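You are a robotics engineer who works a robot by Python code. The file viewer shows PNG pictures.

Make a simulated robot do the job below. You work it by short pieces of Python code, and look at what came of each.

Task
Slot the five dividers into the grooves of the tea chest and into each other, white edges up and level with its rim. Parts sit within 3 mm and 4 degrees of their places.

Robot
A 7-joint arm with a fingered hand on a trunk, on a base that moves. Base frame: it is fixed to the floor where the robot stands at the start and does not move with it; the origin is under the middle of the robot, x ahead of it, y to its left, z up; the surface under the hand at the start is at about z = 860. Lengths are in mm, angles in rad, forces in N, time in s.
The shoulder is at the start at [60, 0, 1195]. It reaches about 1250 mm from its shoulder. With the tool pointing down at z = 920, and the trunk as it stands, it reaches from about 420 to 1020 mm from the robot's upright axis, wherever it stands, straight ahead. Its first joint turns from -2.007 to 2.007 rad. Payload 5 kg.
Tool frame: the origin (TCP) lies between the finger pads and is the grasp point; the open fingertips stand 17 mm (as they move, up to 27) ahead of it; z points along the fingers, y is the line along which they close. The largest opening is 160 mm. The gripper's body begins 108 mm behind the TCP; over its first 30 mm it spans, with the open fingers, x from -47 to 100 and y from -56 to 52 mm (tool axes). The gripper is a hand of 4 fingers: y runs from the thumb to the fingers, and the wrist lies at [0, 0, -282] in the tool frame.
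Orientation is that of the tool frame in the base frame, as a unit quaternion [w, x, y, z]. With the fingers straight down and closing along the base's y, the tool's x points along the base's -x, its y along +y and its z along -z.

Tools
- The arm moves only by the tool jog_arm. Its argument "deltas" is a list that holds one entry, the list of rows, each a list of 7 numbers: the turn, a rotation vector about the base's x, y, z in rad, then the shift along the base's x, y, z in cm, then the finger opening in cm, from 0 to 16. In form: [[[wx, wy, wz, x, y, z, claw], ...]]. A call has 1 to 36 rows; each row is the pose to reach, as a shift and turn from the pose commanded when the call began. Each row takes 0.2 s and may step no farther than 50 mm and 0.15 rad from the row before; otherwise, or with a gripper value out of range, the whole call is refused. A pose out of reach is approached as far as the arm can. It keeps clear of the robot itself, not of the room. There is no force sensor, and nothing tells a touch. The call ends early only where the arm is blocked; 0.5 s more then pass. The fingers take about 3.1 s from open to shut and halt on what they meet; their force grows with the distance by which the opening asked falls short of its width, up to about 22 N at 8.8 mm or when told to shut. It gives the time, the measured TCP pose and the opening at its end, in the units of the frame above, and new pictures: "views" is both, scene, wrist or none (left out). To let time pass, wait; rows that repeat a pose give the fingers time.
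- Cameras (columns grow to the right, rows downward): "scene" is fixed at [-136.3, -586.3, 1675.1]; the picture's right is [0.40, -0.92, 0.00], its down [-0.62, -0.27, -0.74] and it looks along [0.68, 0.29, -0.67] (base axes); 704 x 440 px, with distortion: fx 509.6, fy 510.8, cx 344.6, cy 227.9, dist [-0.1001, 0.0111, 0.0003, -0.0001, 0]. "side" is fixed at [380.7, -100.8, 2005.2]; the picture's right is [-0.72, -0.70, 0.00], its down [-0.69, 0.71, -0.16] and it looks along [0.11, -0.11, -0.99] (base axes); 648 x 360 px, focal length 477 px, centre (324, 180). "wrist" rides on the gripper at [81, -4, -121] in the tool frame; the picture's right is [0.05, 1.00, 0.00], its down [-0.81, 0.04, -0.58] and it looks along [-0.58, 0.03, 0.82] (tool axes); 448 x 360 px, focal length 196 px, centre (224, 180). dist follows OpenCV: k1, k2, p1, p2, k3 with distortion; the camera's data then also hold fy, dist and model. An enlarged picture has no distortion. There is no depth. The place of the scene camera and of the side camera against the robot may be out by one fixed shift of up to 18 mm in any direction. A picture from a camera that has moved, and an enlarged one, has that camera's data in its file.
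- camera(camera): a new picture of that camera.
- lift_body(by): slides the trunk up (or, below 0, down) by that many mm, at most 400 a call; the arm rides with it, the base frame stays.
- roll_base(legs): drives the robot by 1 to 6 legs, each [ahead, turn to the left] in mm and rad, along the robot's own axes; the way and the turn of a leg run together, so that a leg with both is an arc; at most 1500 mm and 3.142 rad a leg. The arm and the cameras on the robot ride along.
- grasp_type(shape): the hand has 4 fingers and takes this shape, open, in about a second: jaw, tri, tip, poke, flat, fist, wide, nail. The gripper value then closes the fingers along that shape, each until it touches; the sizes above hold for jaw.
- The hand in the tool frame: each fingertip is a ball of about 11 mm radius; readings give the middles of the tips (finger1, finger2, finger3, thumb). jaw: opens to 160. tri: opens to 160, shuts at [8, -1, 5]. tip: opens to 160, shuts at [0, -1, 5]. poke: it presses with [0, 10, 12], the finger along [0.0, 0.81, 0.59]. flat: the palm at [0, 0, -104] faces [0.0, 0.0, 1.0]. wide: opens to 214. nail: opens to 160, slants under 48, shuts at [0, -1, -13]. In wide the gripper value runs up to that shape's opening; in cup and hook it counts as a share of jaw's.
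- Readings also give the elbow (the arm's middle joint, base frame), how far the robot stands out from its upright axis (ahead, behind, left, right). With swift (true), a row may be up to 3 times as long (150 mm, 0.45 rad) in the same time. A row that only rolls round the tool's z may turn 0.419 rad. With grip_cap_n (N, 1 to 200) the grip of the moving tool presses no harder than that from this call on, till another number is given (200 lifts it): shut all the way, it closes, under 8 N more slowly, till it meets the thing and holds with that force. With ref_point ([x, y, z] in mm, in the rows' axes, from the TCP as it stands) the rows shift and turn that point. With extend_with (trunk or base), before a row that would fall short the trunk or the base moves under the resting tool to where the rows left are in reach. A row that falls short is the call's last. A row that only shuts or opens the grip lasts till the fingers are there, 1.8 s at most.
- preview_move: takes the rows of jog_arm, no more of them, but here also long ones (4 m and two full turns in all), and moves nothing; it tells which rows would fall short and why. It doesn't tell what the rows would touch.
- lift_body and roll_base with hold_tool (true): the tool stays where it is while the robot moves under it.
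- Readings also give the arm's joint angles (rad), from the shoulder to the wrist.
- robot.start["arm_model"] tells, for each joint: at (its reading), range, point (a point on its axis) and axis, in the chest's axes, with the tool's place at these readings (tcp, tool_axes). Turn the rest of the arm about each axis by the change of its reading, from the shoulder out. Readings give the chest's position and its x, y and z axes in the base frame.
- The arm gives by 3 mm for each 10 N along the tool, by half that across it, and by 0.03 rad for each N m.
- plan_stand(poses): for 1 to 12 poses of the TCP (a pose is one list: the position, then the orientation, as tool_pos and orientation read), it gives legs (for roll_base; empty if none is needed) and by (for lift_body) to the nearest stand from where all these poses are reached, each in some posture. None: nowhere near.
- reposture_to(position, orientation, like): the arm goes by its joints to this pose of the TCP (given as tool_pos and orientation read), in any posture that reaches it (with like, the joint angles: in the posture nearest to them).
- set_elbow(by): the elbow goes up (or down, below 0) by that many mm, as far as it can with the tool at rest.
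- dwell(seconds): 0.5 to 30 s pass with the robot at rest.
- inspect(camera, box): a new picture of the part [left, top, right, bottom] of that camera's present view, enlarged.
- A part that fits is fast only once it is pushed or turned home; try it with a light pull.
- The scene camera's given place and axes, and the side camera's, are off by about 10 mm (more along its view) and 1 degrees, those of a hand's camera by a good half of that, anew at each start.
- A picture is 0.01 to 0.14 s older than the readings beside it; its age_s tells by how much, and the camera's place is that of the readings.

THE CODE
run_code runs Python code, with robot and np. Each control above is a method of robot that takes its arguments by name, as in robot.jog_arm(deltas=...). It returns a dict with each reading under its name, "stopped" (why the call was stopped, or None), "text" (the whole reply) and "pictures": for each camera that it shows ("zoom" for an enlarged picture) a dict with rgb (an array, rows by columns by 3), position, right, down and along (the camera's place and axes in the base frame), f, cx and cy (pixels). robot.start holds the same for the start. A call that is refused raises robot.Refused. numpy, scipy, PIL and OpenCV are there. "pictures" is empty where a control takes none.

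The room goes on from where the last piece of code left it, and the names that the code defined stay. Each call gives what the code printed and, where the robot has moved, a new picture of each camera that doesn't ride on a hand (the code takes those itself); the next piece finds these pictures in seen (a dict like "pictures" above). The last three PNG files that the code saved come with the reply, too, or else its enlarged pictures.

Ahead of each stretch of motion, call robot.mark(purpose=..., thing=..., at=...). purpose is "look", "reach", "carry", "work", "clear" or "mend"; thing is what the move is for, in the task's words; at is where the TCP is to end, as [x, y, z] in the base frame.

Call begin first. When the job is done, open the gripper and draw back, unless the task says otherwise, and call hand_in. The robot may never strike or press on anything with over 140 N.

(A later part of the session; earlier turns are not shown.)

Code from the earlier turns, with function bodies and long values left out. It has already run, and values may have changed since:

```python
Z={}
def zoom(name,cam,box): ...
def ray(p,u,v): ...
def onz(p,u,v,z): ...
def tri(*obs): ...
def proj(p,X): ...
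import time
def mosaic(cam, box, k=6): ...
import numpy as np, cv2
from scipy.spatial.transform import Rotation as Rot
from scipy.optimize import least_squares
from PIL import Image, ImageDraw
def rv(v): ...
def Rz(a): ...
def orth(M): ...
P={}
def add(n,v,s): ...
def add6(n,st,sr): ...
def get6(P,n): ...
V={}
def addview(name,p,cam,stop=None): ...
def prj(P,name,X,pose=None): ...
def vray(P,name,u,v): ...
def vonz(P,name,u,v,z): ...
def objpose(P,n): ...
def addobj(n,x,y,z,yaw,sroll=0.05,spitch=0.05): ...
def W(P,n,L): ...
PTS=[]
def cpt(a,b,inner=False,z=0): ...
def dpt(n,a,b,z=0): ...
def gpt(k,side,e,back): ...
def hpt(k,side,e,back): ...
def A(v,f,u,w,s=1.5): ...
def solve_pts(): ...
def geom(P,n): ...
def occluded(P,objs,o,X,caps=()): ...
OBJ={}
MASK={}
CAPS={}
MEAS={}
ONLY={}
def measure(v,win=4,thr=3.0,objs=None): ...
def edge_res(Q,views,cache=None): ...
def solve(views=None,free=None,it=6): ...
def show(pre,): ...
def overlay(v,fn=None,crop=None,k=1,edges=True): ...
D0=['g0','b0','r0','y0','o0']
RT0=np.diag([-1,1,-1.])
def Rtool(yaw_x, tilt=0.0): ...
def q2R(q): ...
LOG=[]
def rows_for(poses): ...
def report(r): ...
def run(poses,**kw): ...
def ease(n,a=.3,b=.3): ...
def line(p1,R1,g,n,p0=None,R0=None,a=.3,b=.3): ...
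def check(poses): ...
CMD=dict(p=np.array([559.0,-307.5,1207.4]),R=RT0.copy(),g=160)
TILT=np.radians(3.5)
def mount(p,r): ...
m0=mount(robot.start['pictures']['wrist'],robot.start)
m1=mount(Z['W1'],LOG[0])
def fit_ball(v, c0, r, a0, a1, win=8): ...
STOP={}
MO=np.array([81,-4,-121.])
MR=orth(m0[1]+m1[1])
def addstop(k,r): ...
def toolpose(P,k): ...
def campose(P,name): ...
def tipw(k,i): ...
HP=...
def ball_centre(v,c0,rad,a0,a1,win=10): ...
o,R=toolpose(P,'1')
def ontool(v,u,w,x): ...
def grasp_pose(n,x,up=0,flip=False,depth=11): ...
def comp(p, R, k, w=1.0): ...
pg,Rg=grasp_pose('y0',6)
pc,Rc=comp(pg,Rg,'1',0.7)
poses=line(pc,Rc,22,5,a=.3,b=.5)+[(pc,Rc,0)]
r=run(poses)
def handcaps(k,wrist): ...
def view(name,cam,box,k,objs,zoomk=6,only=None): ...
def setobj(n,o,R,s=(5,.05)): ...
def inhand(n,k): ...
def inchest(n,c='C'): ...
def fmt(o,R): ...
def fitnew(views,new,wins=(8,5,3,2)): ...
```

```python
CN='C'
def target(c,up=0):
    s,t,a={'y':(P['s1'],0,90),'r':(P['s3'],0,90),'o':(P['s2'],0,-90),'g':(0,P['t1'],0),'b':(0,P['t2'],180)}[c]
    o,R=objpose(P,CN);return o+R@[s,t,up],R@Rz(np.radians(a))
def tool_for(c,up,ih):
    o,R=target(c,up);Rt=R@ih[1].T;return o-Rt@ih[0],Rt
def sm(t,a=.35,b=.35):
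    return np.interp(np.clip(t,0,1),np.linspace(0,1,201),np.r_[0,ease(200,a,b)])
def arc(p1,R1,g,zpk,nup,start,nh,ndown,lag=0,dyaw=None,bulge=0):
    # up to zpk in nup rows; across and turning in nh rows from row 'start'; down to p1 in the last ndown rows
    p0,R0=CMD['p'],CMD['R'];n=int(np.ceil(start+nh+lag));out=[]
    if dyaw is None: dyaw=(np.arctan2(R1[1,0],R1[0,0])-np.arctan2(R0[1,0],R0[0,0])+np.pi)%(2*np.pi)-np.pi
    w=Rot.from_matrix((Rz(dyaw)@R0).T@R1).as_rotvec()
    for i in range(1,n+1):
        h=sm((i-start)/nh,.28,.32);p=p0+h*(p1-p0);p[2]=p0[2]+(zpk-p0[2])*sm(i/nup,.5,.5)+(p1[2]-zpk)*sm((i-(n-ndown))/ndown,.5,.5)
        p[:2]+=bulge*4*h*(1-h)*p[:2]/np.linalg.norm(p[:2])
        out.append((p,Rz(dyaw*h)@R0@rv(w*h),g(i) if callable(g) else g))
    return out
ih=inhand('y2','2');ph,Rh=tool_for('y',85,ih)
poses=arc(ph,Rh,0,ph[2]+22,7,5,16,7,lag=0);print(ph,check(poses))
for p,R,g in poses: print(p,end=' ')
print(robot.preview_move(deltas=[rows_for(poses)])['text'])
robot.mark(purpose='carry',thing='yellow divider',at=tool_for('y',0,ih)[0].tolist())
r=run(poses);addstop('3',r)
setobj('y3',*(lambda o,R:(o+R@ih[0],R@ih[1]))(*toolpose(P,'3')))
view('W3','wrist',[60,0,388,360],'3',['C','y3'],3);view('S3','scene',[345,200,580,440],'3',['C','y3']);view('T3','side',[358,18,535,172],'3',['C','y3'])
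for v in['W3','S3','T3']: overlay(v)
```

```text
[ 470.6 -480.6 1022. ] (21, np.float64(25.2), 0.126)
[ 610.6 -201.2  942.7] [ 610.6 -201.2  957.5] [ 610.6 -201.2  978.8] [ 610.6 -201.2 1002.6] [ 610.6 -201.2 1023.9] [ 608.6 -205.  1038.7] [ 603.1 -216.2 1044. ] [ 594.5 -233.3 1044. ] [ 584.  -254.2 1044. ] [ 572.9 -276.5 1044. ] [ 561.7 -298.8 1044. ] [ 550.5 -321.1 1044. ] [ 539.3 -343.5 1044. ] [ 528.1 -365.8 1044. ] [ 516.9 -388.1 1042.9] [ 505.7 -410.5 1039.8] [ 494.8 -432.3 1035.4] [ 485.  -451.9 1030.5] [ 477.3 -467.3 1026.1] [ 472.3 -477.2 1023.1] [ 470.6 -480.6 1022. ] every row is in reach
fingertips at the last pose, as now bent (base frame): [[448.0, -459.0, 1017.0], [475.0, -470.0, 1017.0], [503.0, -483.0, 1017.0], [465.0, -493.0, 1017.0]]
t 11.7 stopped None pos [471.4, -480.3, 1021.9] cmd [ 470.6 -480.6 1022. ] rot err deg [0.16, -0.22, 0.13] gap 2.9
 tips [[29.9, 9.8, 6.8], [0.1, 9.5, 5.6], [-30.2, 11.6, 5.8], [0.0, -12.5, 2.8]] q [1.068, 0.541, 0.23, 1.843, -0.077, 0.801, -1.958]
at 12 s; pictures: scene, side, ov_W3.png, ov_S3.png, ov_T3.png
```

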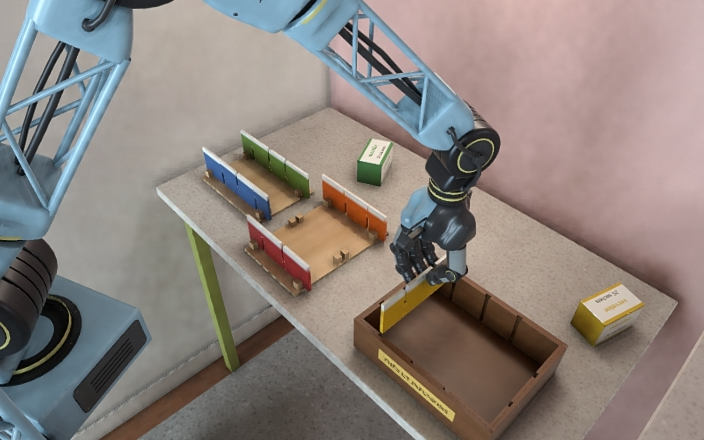

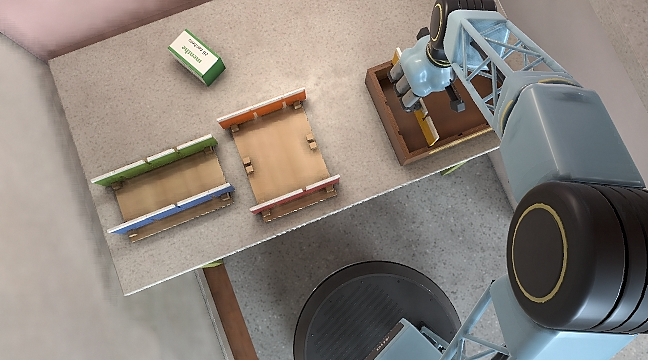

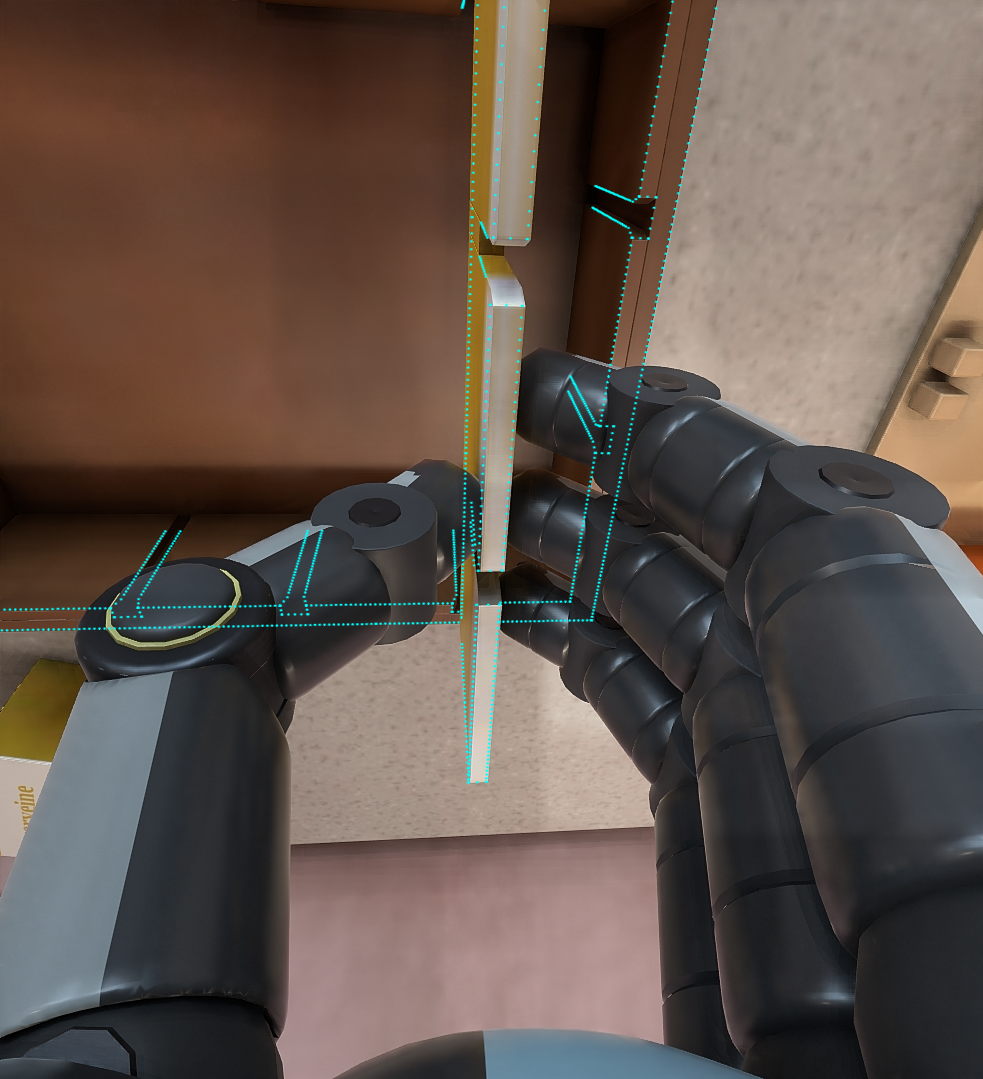

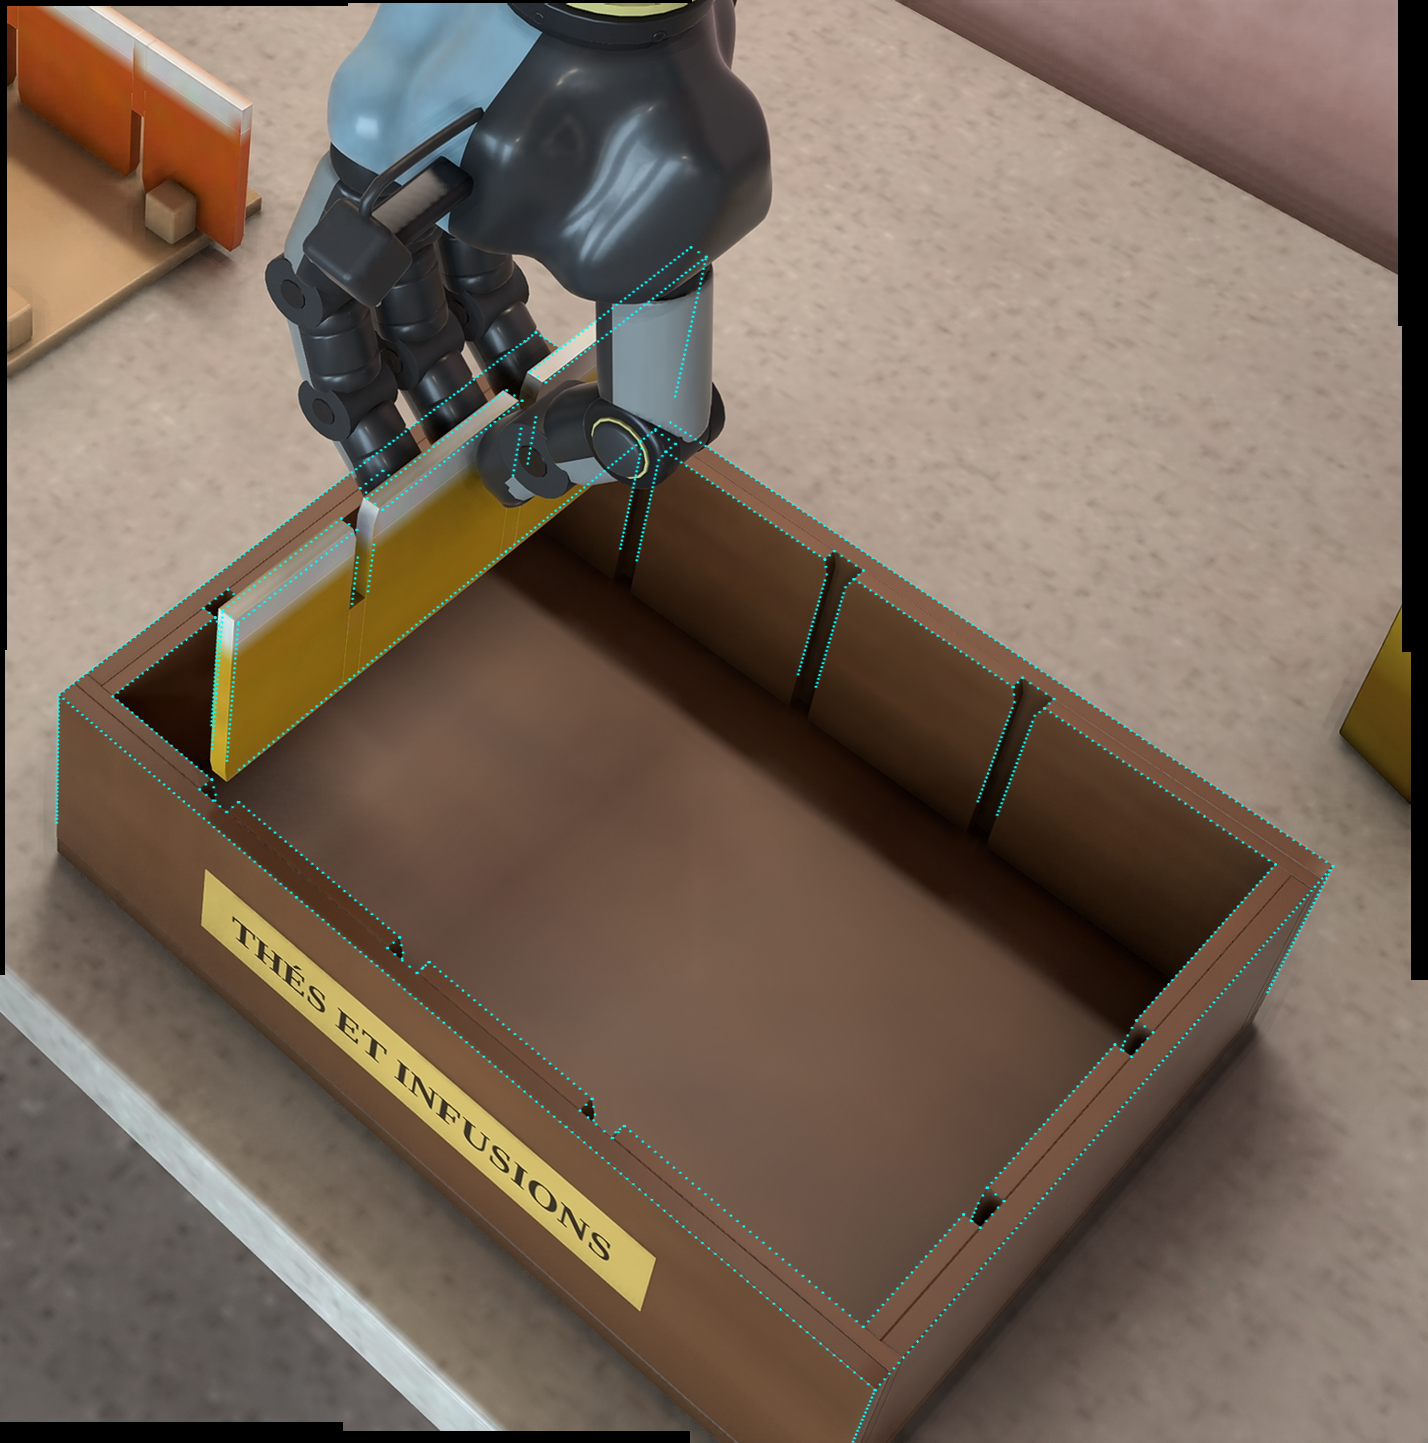

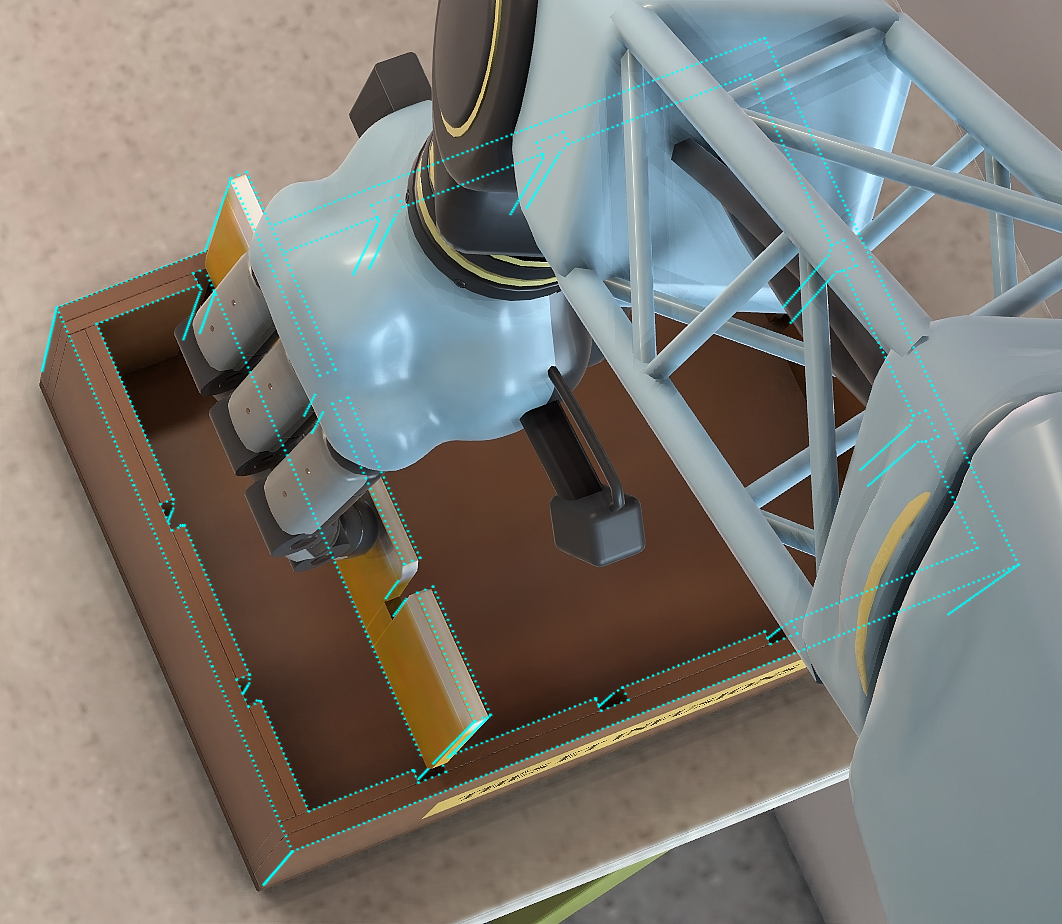

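```python
def err(n):
    o,R=objpose(P,n);ot,Rt=target(n[0]);oc,Rc=objpose(P,CN);L=P['LL' if n[0] in'gb' else 'LS']/2
    d=lambda l:Rc.T@(o+R@l-ot-Rt@l)
    print(n,'offset in chest axes (s,t,z): top mid',np.round(d(np.zeros(3)),2).tolist(),'bottom ends',np.round(d(np.array([-L,0,-P['H']])),2).tolist(),np.round(d(np.array([L,0,-P['H']])),2).tolist(),'rot deg',np.round(np.degrees(Rc.T@Rot.from_matrix(R@Rt.T).as_rotvec()),2).tolist())
fitnew(['W3','S3','T3'],['y3','n_3']);t0=time.time();print(solve(),time.time()-t0)
show(['','wrist','n_0','n_1','n_2','n_3','y3','C','g0']);print(fmt(*inhand('y2','2')),fmt(*inhand('y3','3')));err('y3')
for k in STOP:
    o,R=toolpose(P,k);print(k,np.round(o-STOP[k]['cmd'][0],2).tolist(),np.round(np.degrees(Rot.from_matrix(R@STOP[k]['cmd'][1].T).as_rotvec()),2).tolist())
overlay('S3',crop=[150,560,400,850],k=3,edges=False)
```

```text
[33, 82, 45] (320, 0.6645805735459243)
(1790, 0.5277800460728607) 0.7198193073272705
 Lo=300.01(0.52) Wo=229.95(0.40) w1=6.63(0.03) w2=5.18(0.03) s1=-90.07(0.16) s2=-15.03(0.04) s3=55.01(0.10) t1=-52.08(0.09) t2=22.04(0.05) gm=11.17(0.04) gw=7.26(0.04) gf=5.76(0.23) Hc=83.68(2.01) Hi=76.58(3.21) LL=284.44(0.51) LS=214.31(0.38) th=5.99(0.02) H=74.64(0.15) sm=11.23(0.05) sw=7.09(0.05) sf=4.00(20.00)
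wrist tx=-1.92(0.42) rx=-0.16(0.07) ty=0.43(0.37) ry=0.33(0.10) tz=0.77(0.76) rz=0.12(0.12)
n_0 tx=0.10(0.36) rx=-0.04(0.07) ty=0.15(0.38) ry=-0.05(0.08) tz=0.33(0.38) rz=0.07(0.07)
n_1 tx=-0.52(0.33) rx=0.06(0.07) ty=-1.01(0.34) ry=-0.10(0.08) tz=-0.36(0.27) rz=-0.03(0.07)
n_2 tx=0.47(0.34) rx=-0.09(0.08) ty=0.71(0.34) ry=-0.07(0.08) tz=0.40(0.31) rz=0.12(0.07)
n_3 tx=-0.01(0.45) rx=-0.13(0.07) ty=0.13(0.41) ry=0.05(0.08) tz=-0.36(0.27) rz=-0.12(0.07)
y3 x=465.64(0.56) y=-478.19(0.51) z=1027.94(0.65) yaw=-24.13(0.13) pitch=0.10(0.05) roll=-0.98(0.04)
C x=428.25(0.73) y=-561.65(0.65) z=943.24(0.64) yaw=-114.10(0.13) roll=0.00(0.01) pitch=-0.00(0.01)
g0 x=799.15(0.85) y=18.51(0.79) z=943.22(0.64) yaw=-114.12(0.13) roll=-0.09(0.06) pitch=0.00(0.01)
([6.05, -0.69, -6.17], 'ypr', [179.75, 0.08, 176.09]) ([6.05, -0.13, -6.43], 'ypr', [179.76, -0.19, 175.04])
y3 offset in chest axes (s,t,z): top mid [-1.38, 0.04, 84.7] bottom ends [-0.15, -0.09, 84.91] [-0.04, -0.09, 84.51] rot deg [-0.11, -0.98, -0.03]
0 [-0.1, 0.35, -0.07] [0.07, -0.05, 0.07]
1 [-0.29, -0.4, -0.53] [0.06, 0.25, 0.06]
2 [0.09, -0.33, -0.03] [-0.15, -0.01, -0.13]
3 [0.79, 0.41, -0.43] [0.03, -0.18, 0.01]
at 12 s; pictures: ov_S3.png
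```

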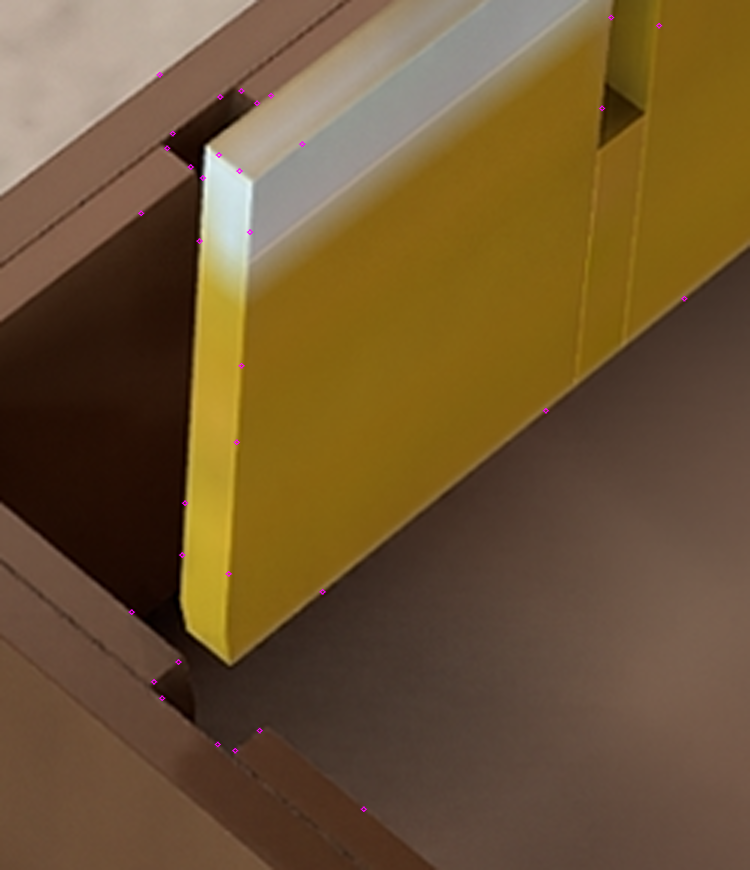

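```python
def insertion(c,n,k,end=-1.0,ups=None):
    ih=inhand(n,k);oc,Rc=objpose(P,CN);up0=inchest(n,CN)[0][2];out=[]
    ups=ups or [up0-2.5,up0-6,up0-10.5,up0-16]+list(np.linspace(0,1,8)[1:]*0+ (up0-16)+(end-up0+16)*np.array([.13,.29,.47,.65,.81,.93,1]))
    for i,u in enumerate(ups):
        p,R=comp(*tool_for(c,u,ih),k)
        if i==0: p[:2]=(p[:2]*.6+CMD['p'][:2]*.4);R=rv(.6*Rot.from_matrix(R@CMD['R'].T).as_rotvec())@CMD['R']
        out.append((p,R,0))
    return out
def look(k,c,placed,wbox=[60,0,388,360],prev=None):
    n=c+k;o,R=toolpose(P,k);setobj(n,o+R@prev[0],R@prev[1]);objs=[CN,n]+placed
    view('W'+k,'wrist',wbox,k,objs,3);view('S'+k,'scene',[345,215,580,440],k,objs);view('T'+k,'side',[358,18,535,172],k,objs)
    return n
ih3=inhand('y3','3');poses=insertion('y','y3','3');print(check(poses),[p.round(1).tolist() for p,_,_ in poses])
robot.mark(purpose='carry',thing='yellow divider',at=poses[-1][0].tolist())
r=run(poses);addstop('4',r)
n=look('4','y',[],prev=ih3);fitnew(['W4','S4','T4'],['y4','n_4']);err('y4');print(fmt(*inhand('y4','4')))
overlay('S4',edges=False);overlay('W4',edges=False)
```

```text
(11, np.float64(12.5), 0.01) [[470.3, -481.3, 1019.5], [470.1, -481.7, 1016.0], [470.1, -481.7, 1011.5], [470.1, -481.7, 1006.0], [470.1, -481.7, 996.9], [470.1, -481.7, 985.8], [470.1, -481.7, 973.2], [470.1, -481.7, 960.7], [470.1, -481.7, 949.5], [470.1, -481.7, 941.2], [470.1, -481.7, 936.3]]
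t 14.3 stopped None pos [470.5, -481.5, 938.1] cmd [ 470.1 -481.7  936.3] rot err deg [-0.13, 0.16, -0.14] gap 2.9
 tips [[29.9, 9.8, 6.8], [0.2, 11.7, 6.0], [-30.2, 11.6, 5.8], [0.0, -12.5, 2.8]] q [1.063, 0.663, 0.215, 1.861, -0.096, 0.668, -1.958]
[34, 81, 37] (304, 0.582093096295148)
y4 offset in chest axes (s,t,z): top mid [0.57, -0.3, 0.2] bottom ends [0.57, -0.29, 0.17] [0.57, -0.29, 0.22] rot deg [0.01, 0.0, -0.0]
([6.04, -0.02, -6.48], 'ypr', [179.68, 0.05, 175.4])
at 14 s; pictures: scene, side, ov_S4.png, ov_W4.png
```

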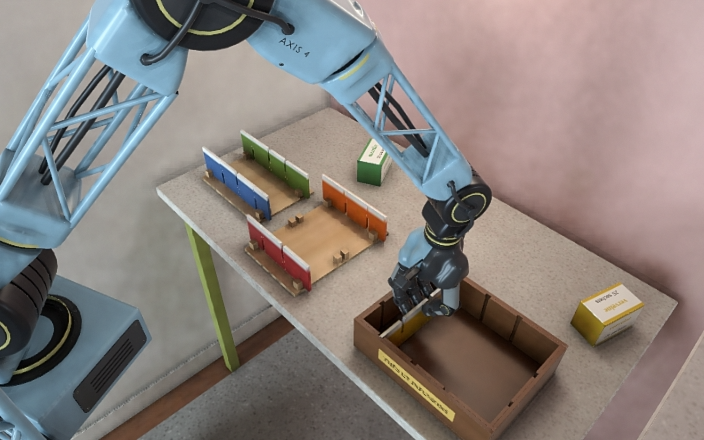

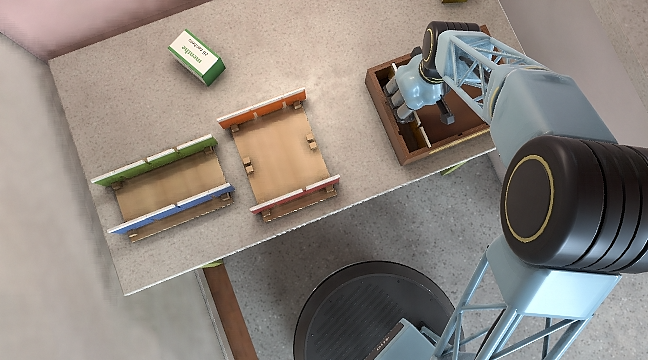

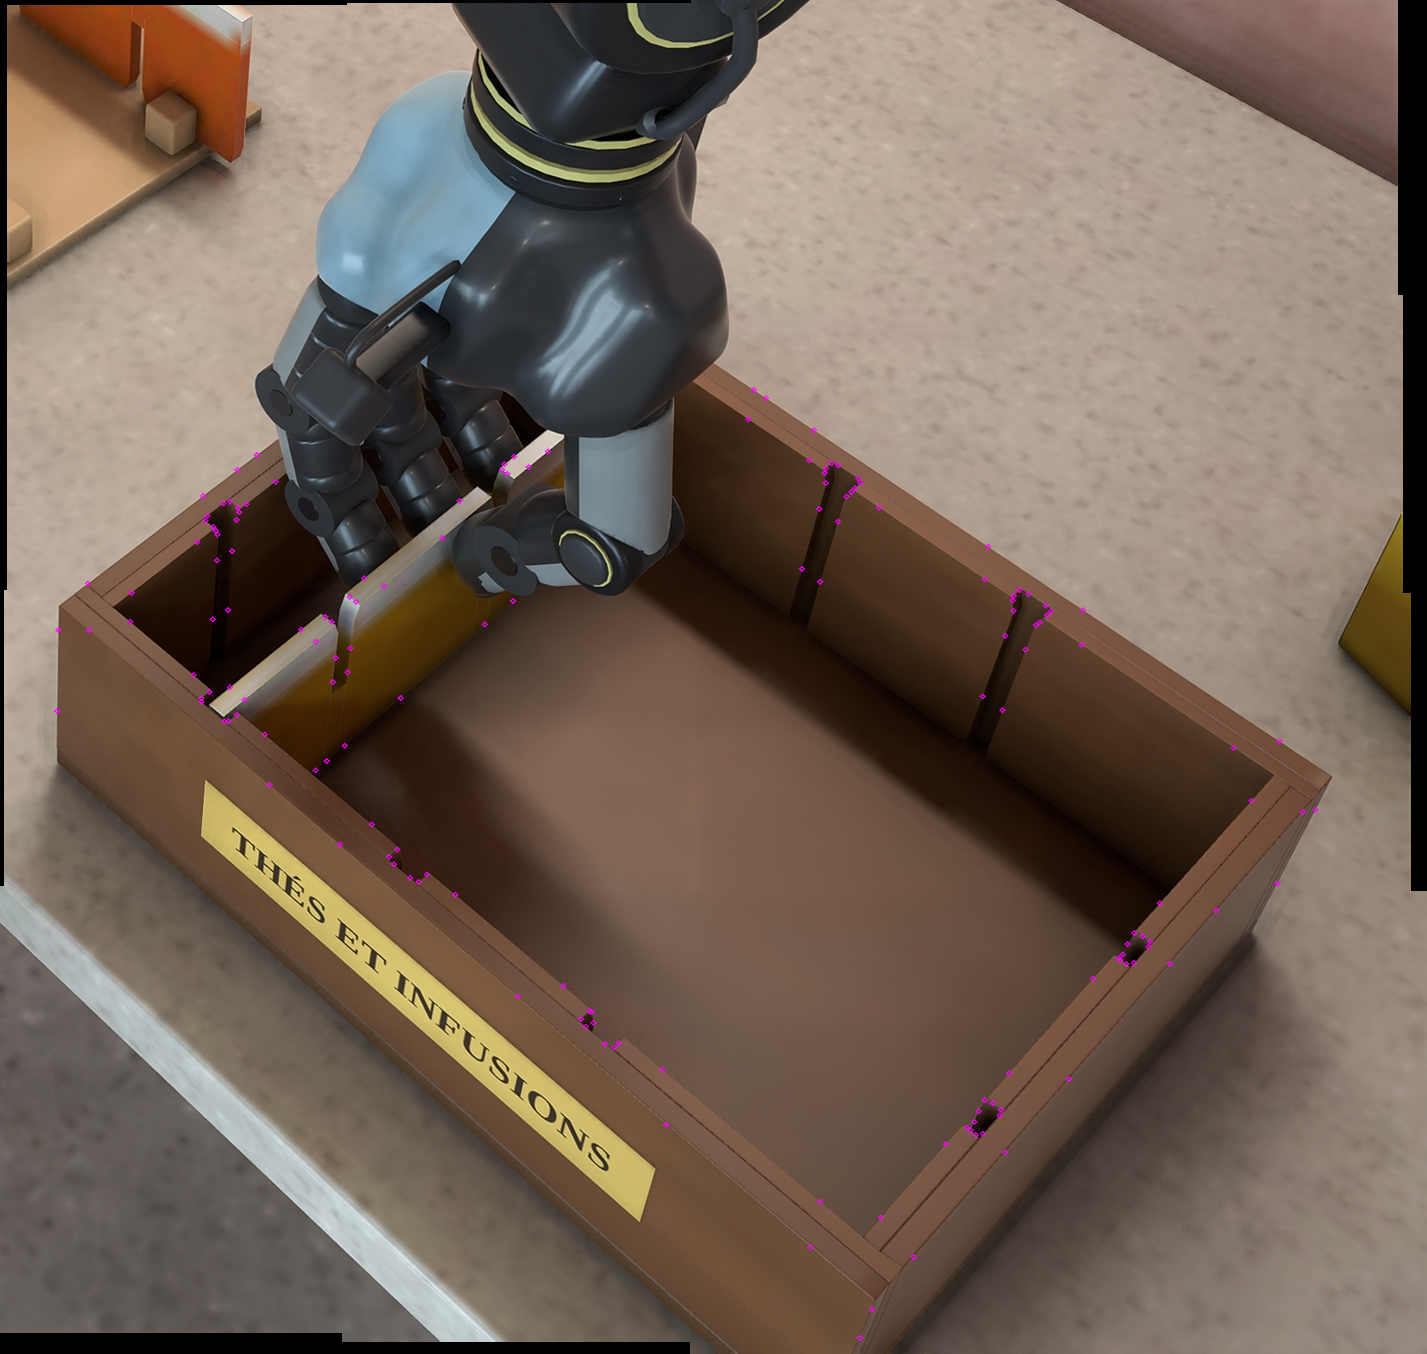

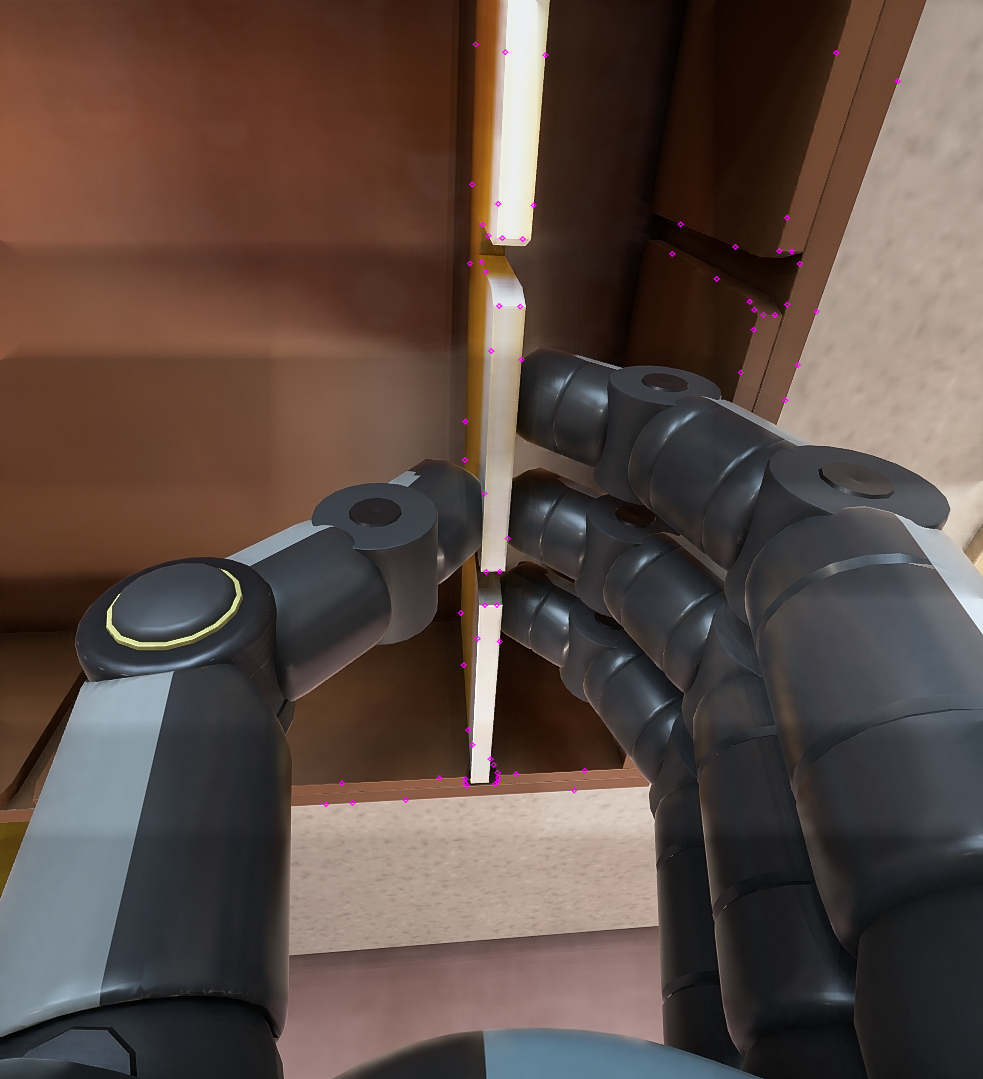

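```python
TILT=np.radians(4.8)
def grasp_pose(n,x,up=0,flip=False,depth=11):
    R=Rtool(P[n+'.yaw']+(0 if flip else np.pi),TILT)
    c=W(P,n,[x,0,-depth+up])[0]
    return c-R@np.array([0,-1.0,5.0]),R
def release(name,gap=14,rise=42):
    p,R=CMD['p'].copy(),CMD['R'];top=p+[0,0,rise]
    robot.mark(purpose='clear',thing=name,at=top.tolist())
    poses=[(p,R,gap)]+[(p+[0,0,rise*s],R,g) for s,g in[(.15,gap),(.5,gap),(.85,gap),(1,26)]]
    return run(poses)
r=release('yellow divider')
pg,Rg=grasp_pose('g0',0)
poses=arc(pg,Rg,26,1005,4,0,18,8,lag=5)+[(pg,Rg,0)];print(check(poses));print([p.round(0).tolist() for p,_,_ in poses[-10:]])
pv=robot.preview_move(deltas=[rows_for(poses)])['text'];print(pv);assert 'every row is in reach' in pv
robot.mark(purpose='reach',thing='green divider',at=pg.tolist())
r=run(poses);addstop('5',r)
setobj('g5',*objpose(P,'g0'));setobj('y5',*objpose(P,'y4'))
view('W5','wrist',[0,0,448,360],'5',['g5','b0','o0','r0','C'],3);view('S5','scene',[192,110,400,260],'5',['g5','b0','o0','r0'])
view('S5c','scene',[345,245,580,440],'5',['C','y5']);view('T5c','side',[358,18,535,172],'5',['C','y5'])
fitnew(['W5','S5','S5c','T5c'],['g5','y5','n_5']);print(solve());show(['g0','g5','n_5','C']);err('y5');print(fmt(*inhand('g5','5')))
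overlay('W5',edges=False);overlay('S5',edges=False);overlay('T5c',edges=False)
```

```text
t 16.6 stopped None pos [470.5, -481.8, 978.4] cmd [ 470.1 -481.7  978.3] rot err deg [-0.24, 0.18, -0.15] gap 26.5
 tips [[29.9, 23.2, 6.5], [-1.1, 24.6, 6.4], [-30.8, 23.4, 6.1], [-0.5, -26.1, 3.8]] q [1.075, 0.604, 0.229, 1.854, -0.084, 0.737, -1.963]
(24, np.float64(42.5), 0.111)
[[772.0, -23.0, 1005.0], [787.0, -1.0, 1002.0], [796.0, 13.0, 995.0], [800.0, 18.0, 984.0], [800.0, 18.0, 971.0], [800.0, 18.0, 958.0], [800.0, 18.0, 947.0], [800.0, 18.0, 940.0], [800.0, 18.0, 937.0], [800.0, 18.0, 937.0]]
every row is in reach
fingertips at the last pose, as now bent (base frame): [[834.0, 36.0, 933.0], [822.0, 8.0, 933.0], [809.0, -19.0, 933.0], [777.0, 28.0, 931.0]]
t 23.0 stopped None pos [799.2, 18.2, 938.0] cmd [799.7  18.3 937.3] rot err deg [0.0, 0.24, -0.07] gap 3.2
 tips [[29.8, 13.3, 6.1], [0.6, 9.8, 6.8], [-29.9, 11.0, 5.7], [-0.4, -15.5, 4.8]] q [-0.161, 0.766, -0.173, 1.635, 0.131, 0.679, 0.361]
[52, 87, 98, 94] (662, 0.6003863041468139)
(2756, 0.5449051077865354)
g0 x=798.64(0.49) y=17.57(0.51) z=943.62(0.60) yaw=-114.12(0.07) roll=-0.06(0.06) pitch=0.00(0.01)
g5 x=797.03(0.49) y=18.14(0.51) z=943.69(0.60) yaw=-114.11(0.07) pitch=0.03(0.05) roll=1.43(0.07)
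n_5 tx=0.15(0.40) rx=-0.06(0.07) ty=0.20(0.40) ry=0.02(0.08) tz=-0.62(0.24) rz=0.11(0.06)
C x=428.68(0.50) y=-561.04(0.46) z=943.64(0.60) yaw=-114.11(0.07) roll=-0.00(0.01) pitch=0.00(0.01)
y5 offset in chest axes (s,t,z): top mid [0.59, -0.32, 0.1] bottom ends [0.48, -0.31, 0.09] [0.45, -0.31, 0.12] rot deg [0.01, 0.09, 0.01]
([-1.2, -1.5, -6.45], 'ypr', [-179.95, -0.18, 176.85])
at 23 s; pictures: scene, side, ov_W5.png, ov_S5.png, ov_T5c.png
```

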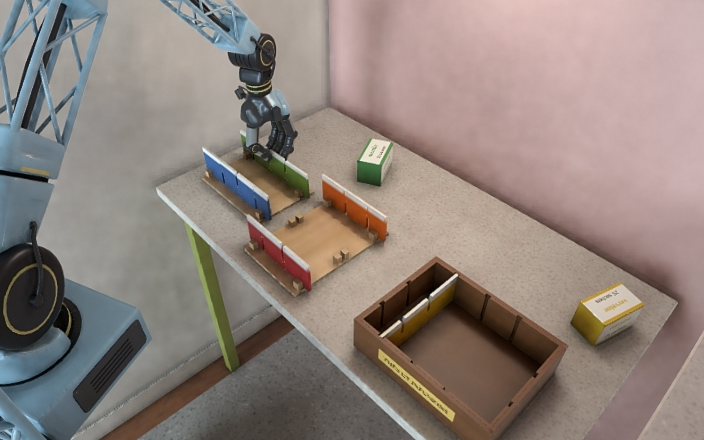

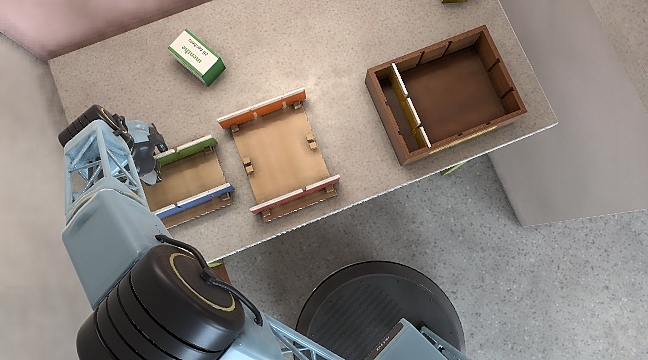

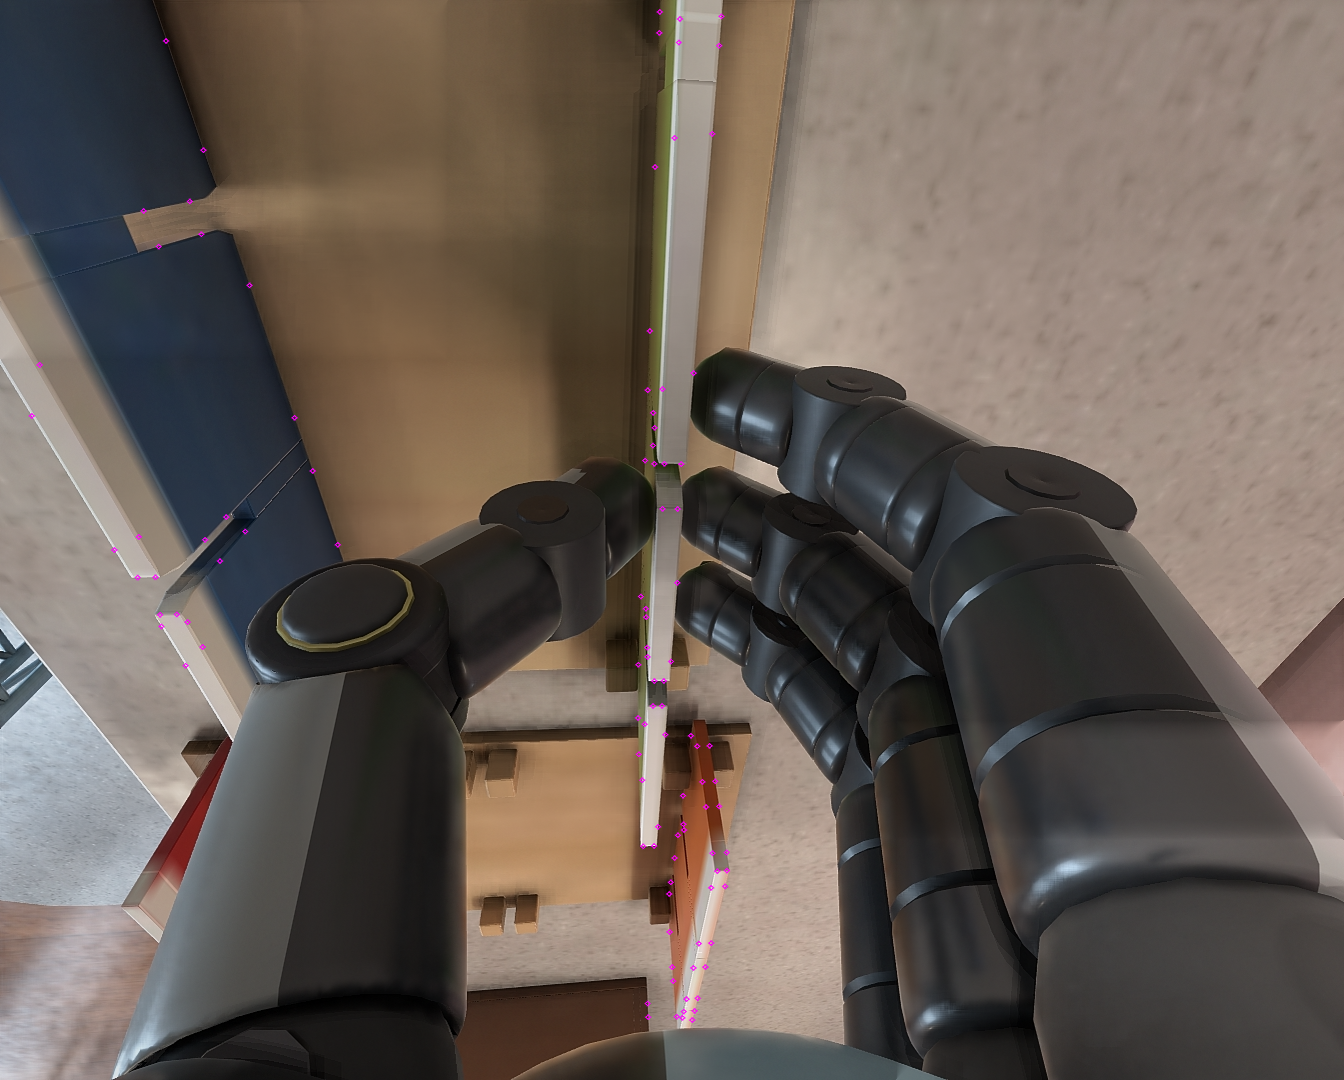

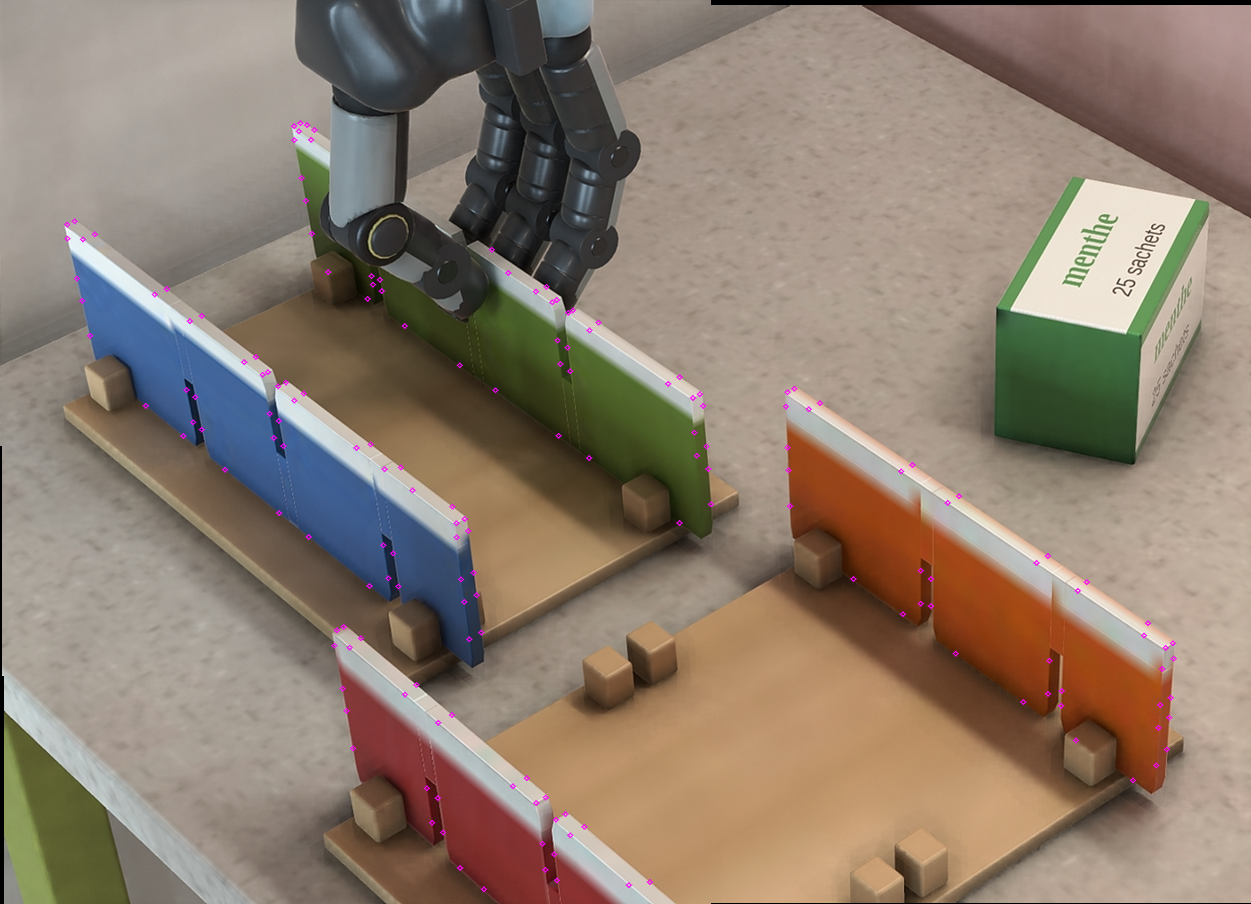

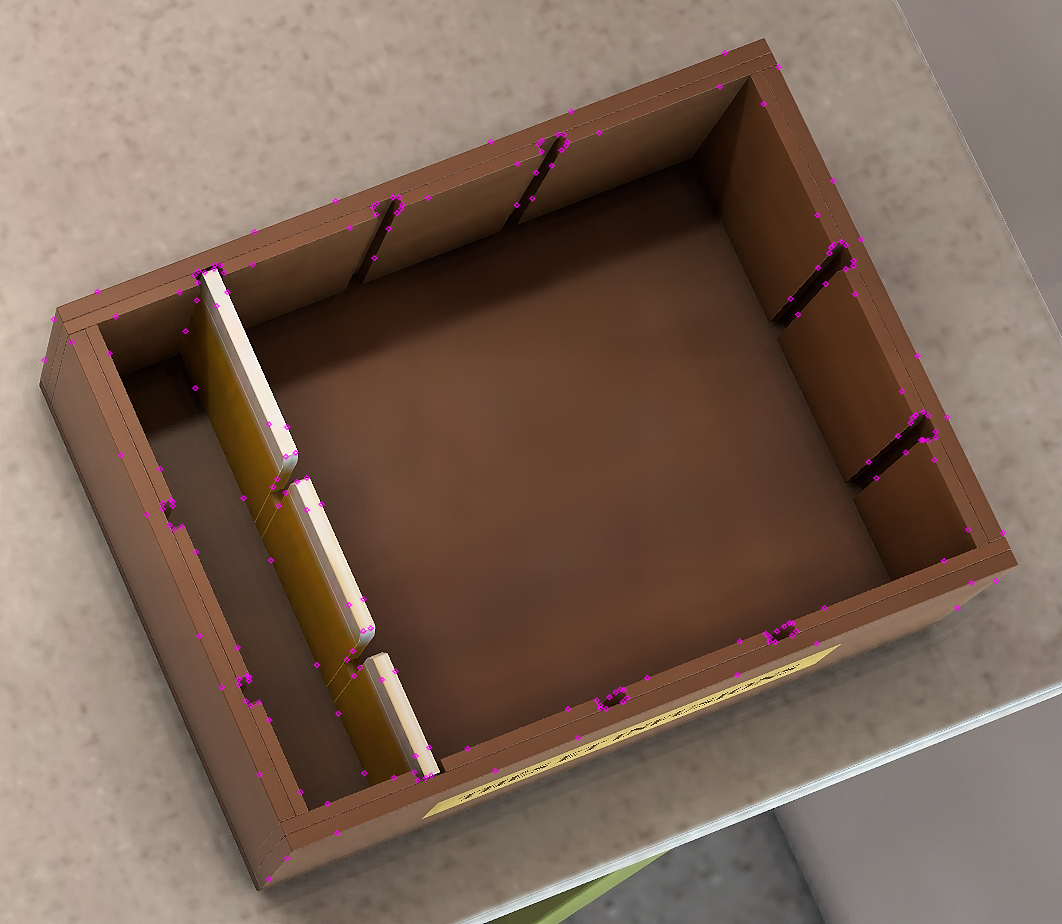

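```python
def expect(ih):
    # the pinch settles to about 4.7 deg once out of the rack
    y,p_,ro=Rot.from_matrix(ih[1]).as_euler('ZYX');flip=np.cos(y)>0
    R=Rot.from_euler('ZYX',[y,p_,np.radians(-175.4 if flip else 175.4)]).as_matrix()
    return np.array([ih[0][0],-0.5,ih[0][2]]),R
ih=expect(inhand('g5','5'));ph,Rh=tool_for('g',85,ih)
poses=arc(ph,Rh,0,ph[2]+22,7,5,21,7);print(ph,check(poses))
pv=robot.preview_move(deltas=[rows_for(poses)])['text'];print(pv);assert 'every row is in reach' in pv
robot.mark(purpose='carry',thing='green divider',at=tool_for('g',0,ih)[0].tolist())
r=run(poses);addstop('6',r)
n=look('6','g',['y5'],prev=ih);fitnew(['W6','S6','T6'],['g6','n_6'],wins=(10,6,4,3,2));print(solve());err('g6');print(fmt(*inhand('g6','6')));show(['g6','n_6'])
for v in['W6','S6','T6']: overlay(v)
```

```text
[ 382.7 -539.2 1022.2] (26, np.float64(42.4), 0.0)
every row is in reach
fingertips at the last pose, as now bent (base frame): [[406.0, -517.0, 1017.0], [392.0, -544.0, 1016.0], [381.0, -571.0, 1017.0], [369.0, -533.0, 1016.0]]
t 28.7 stopped None pos [382.8, -539.7, 1022.6] cmd [ 382.7 -539.2 1022.2] rot err deg [0.08, -0.02, 0.05] gap 1.3
 tips [[29.8, 9.9, 5.9], [0.0, 10.1, 6.1], [-30.5, 10.5, 5.9], [-0.2, -12.9, 3.9]] q [0.873, 0.492, -0.223, 1.929, 0.243, 0.681, -0.833]
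[70, 96, 74] (480, 0.5288476715097846)
(3236, 0.5354593047258505)
g6 offset in chest axes (s,t,z): top mid [-0.56, 0.75, 85.08] bottom ends [-0.59, 1.42, 85.14] [-0.6, -0.99, 85.02] rot deg [-0.42, 0.03, -0.49]
([-1.0, -0.14, -7.01], 'ypr', [-179.44, -0.1, 175.04])
g6 x=381.88(0.36) y=-539.94(0.35) z=1029.03(0.58) yaw=-114.58(0.05) pitch=0.02(0.03) roll=-0.42(0.04)
n_6 tx=0.12(0.38) rx=-0.00(0.06) ty=0.38(0.38) ry=0.04(0.06) tz=-0.55(0.20) rz=-0.00(0.06)
at 29 s; pictures: scene, side, ov_W6.png, ov_S6.png, ov_T6.png
```

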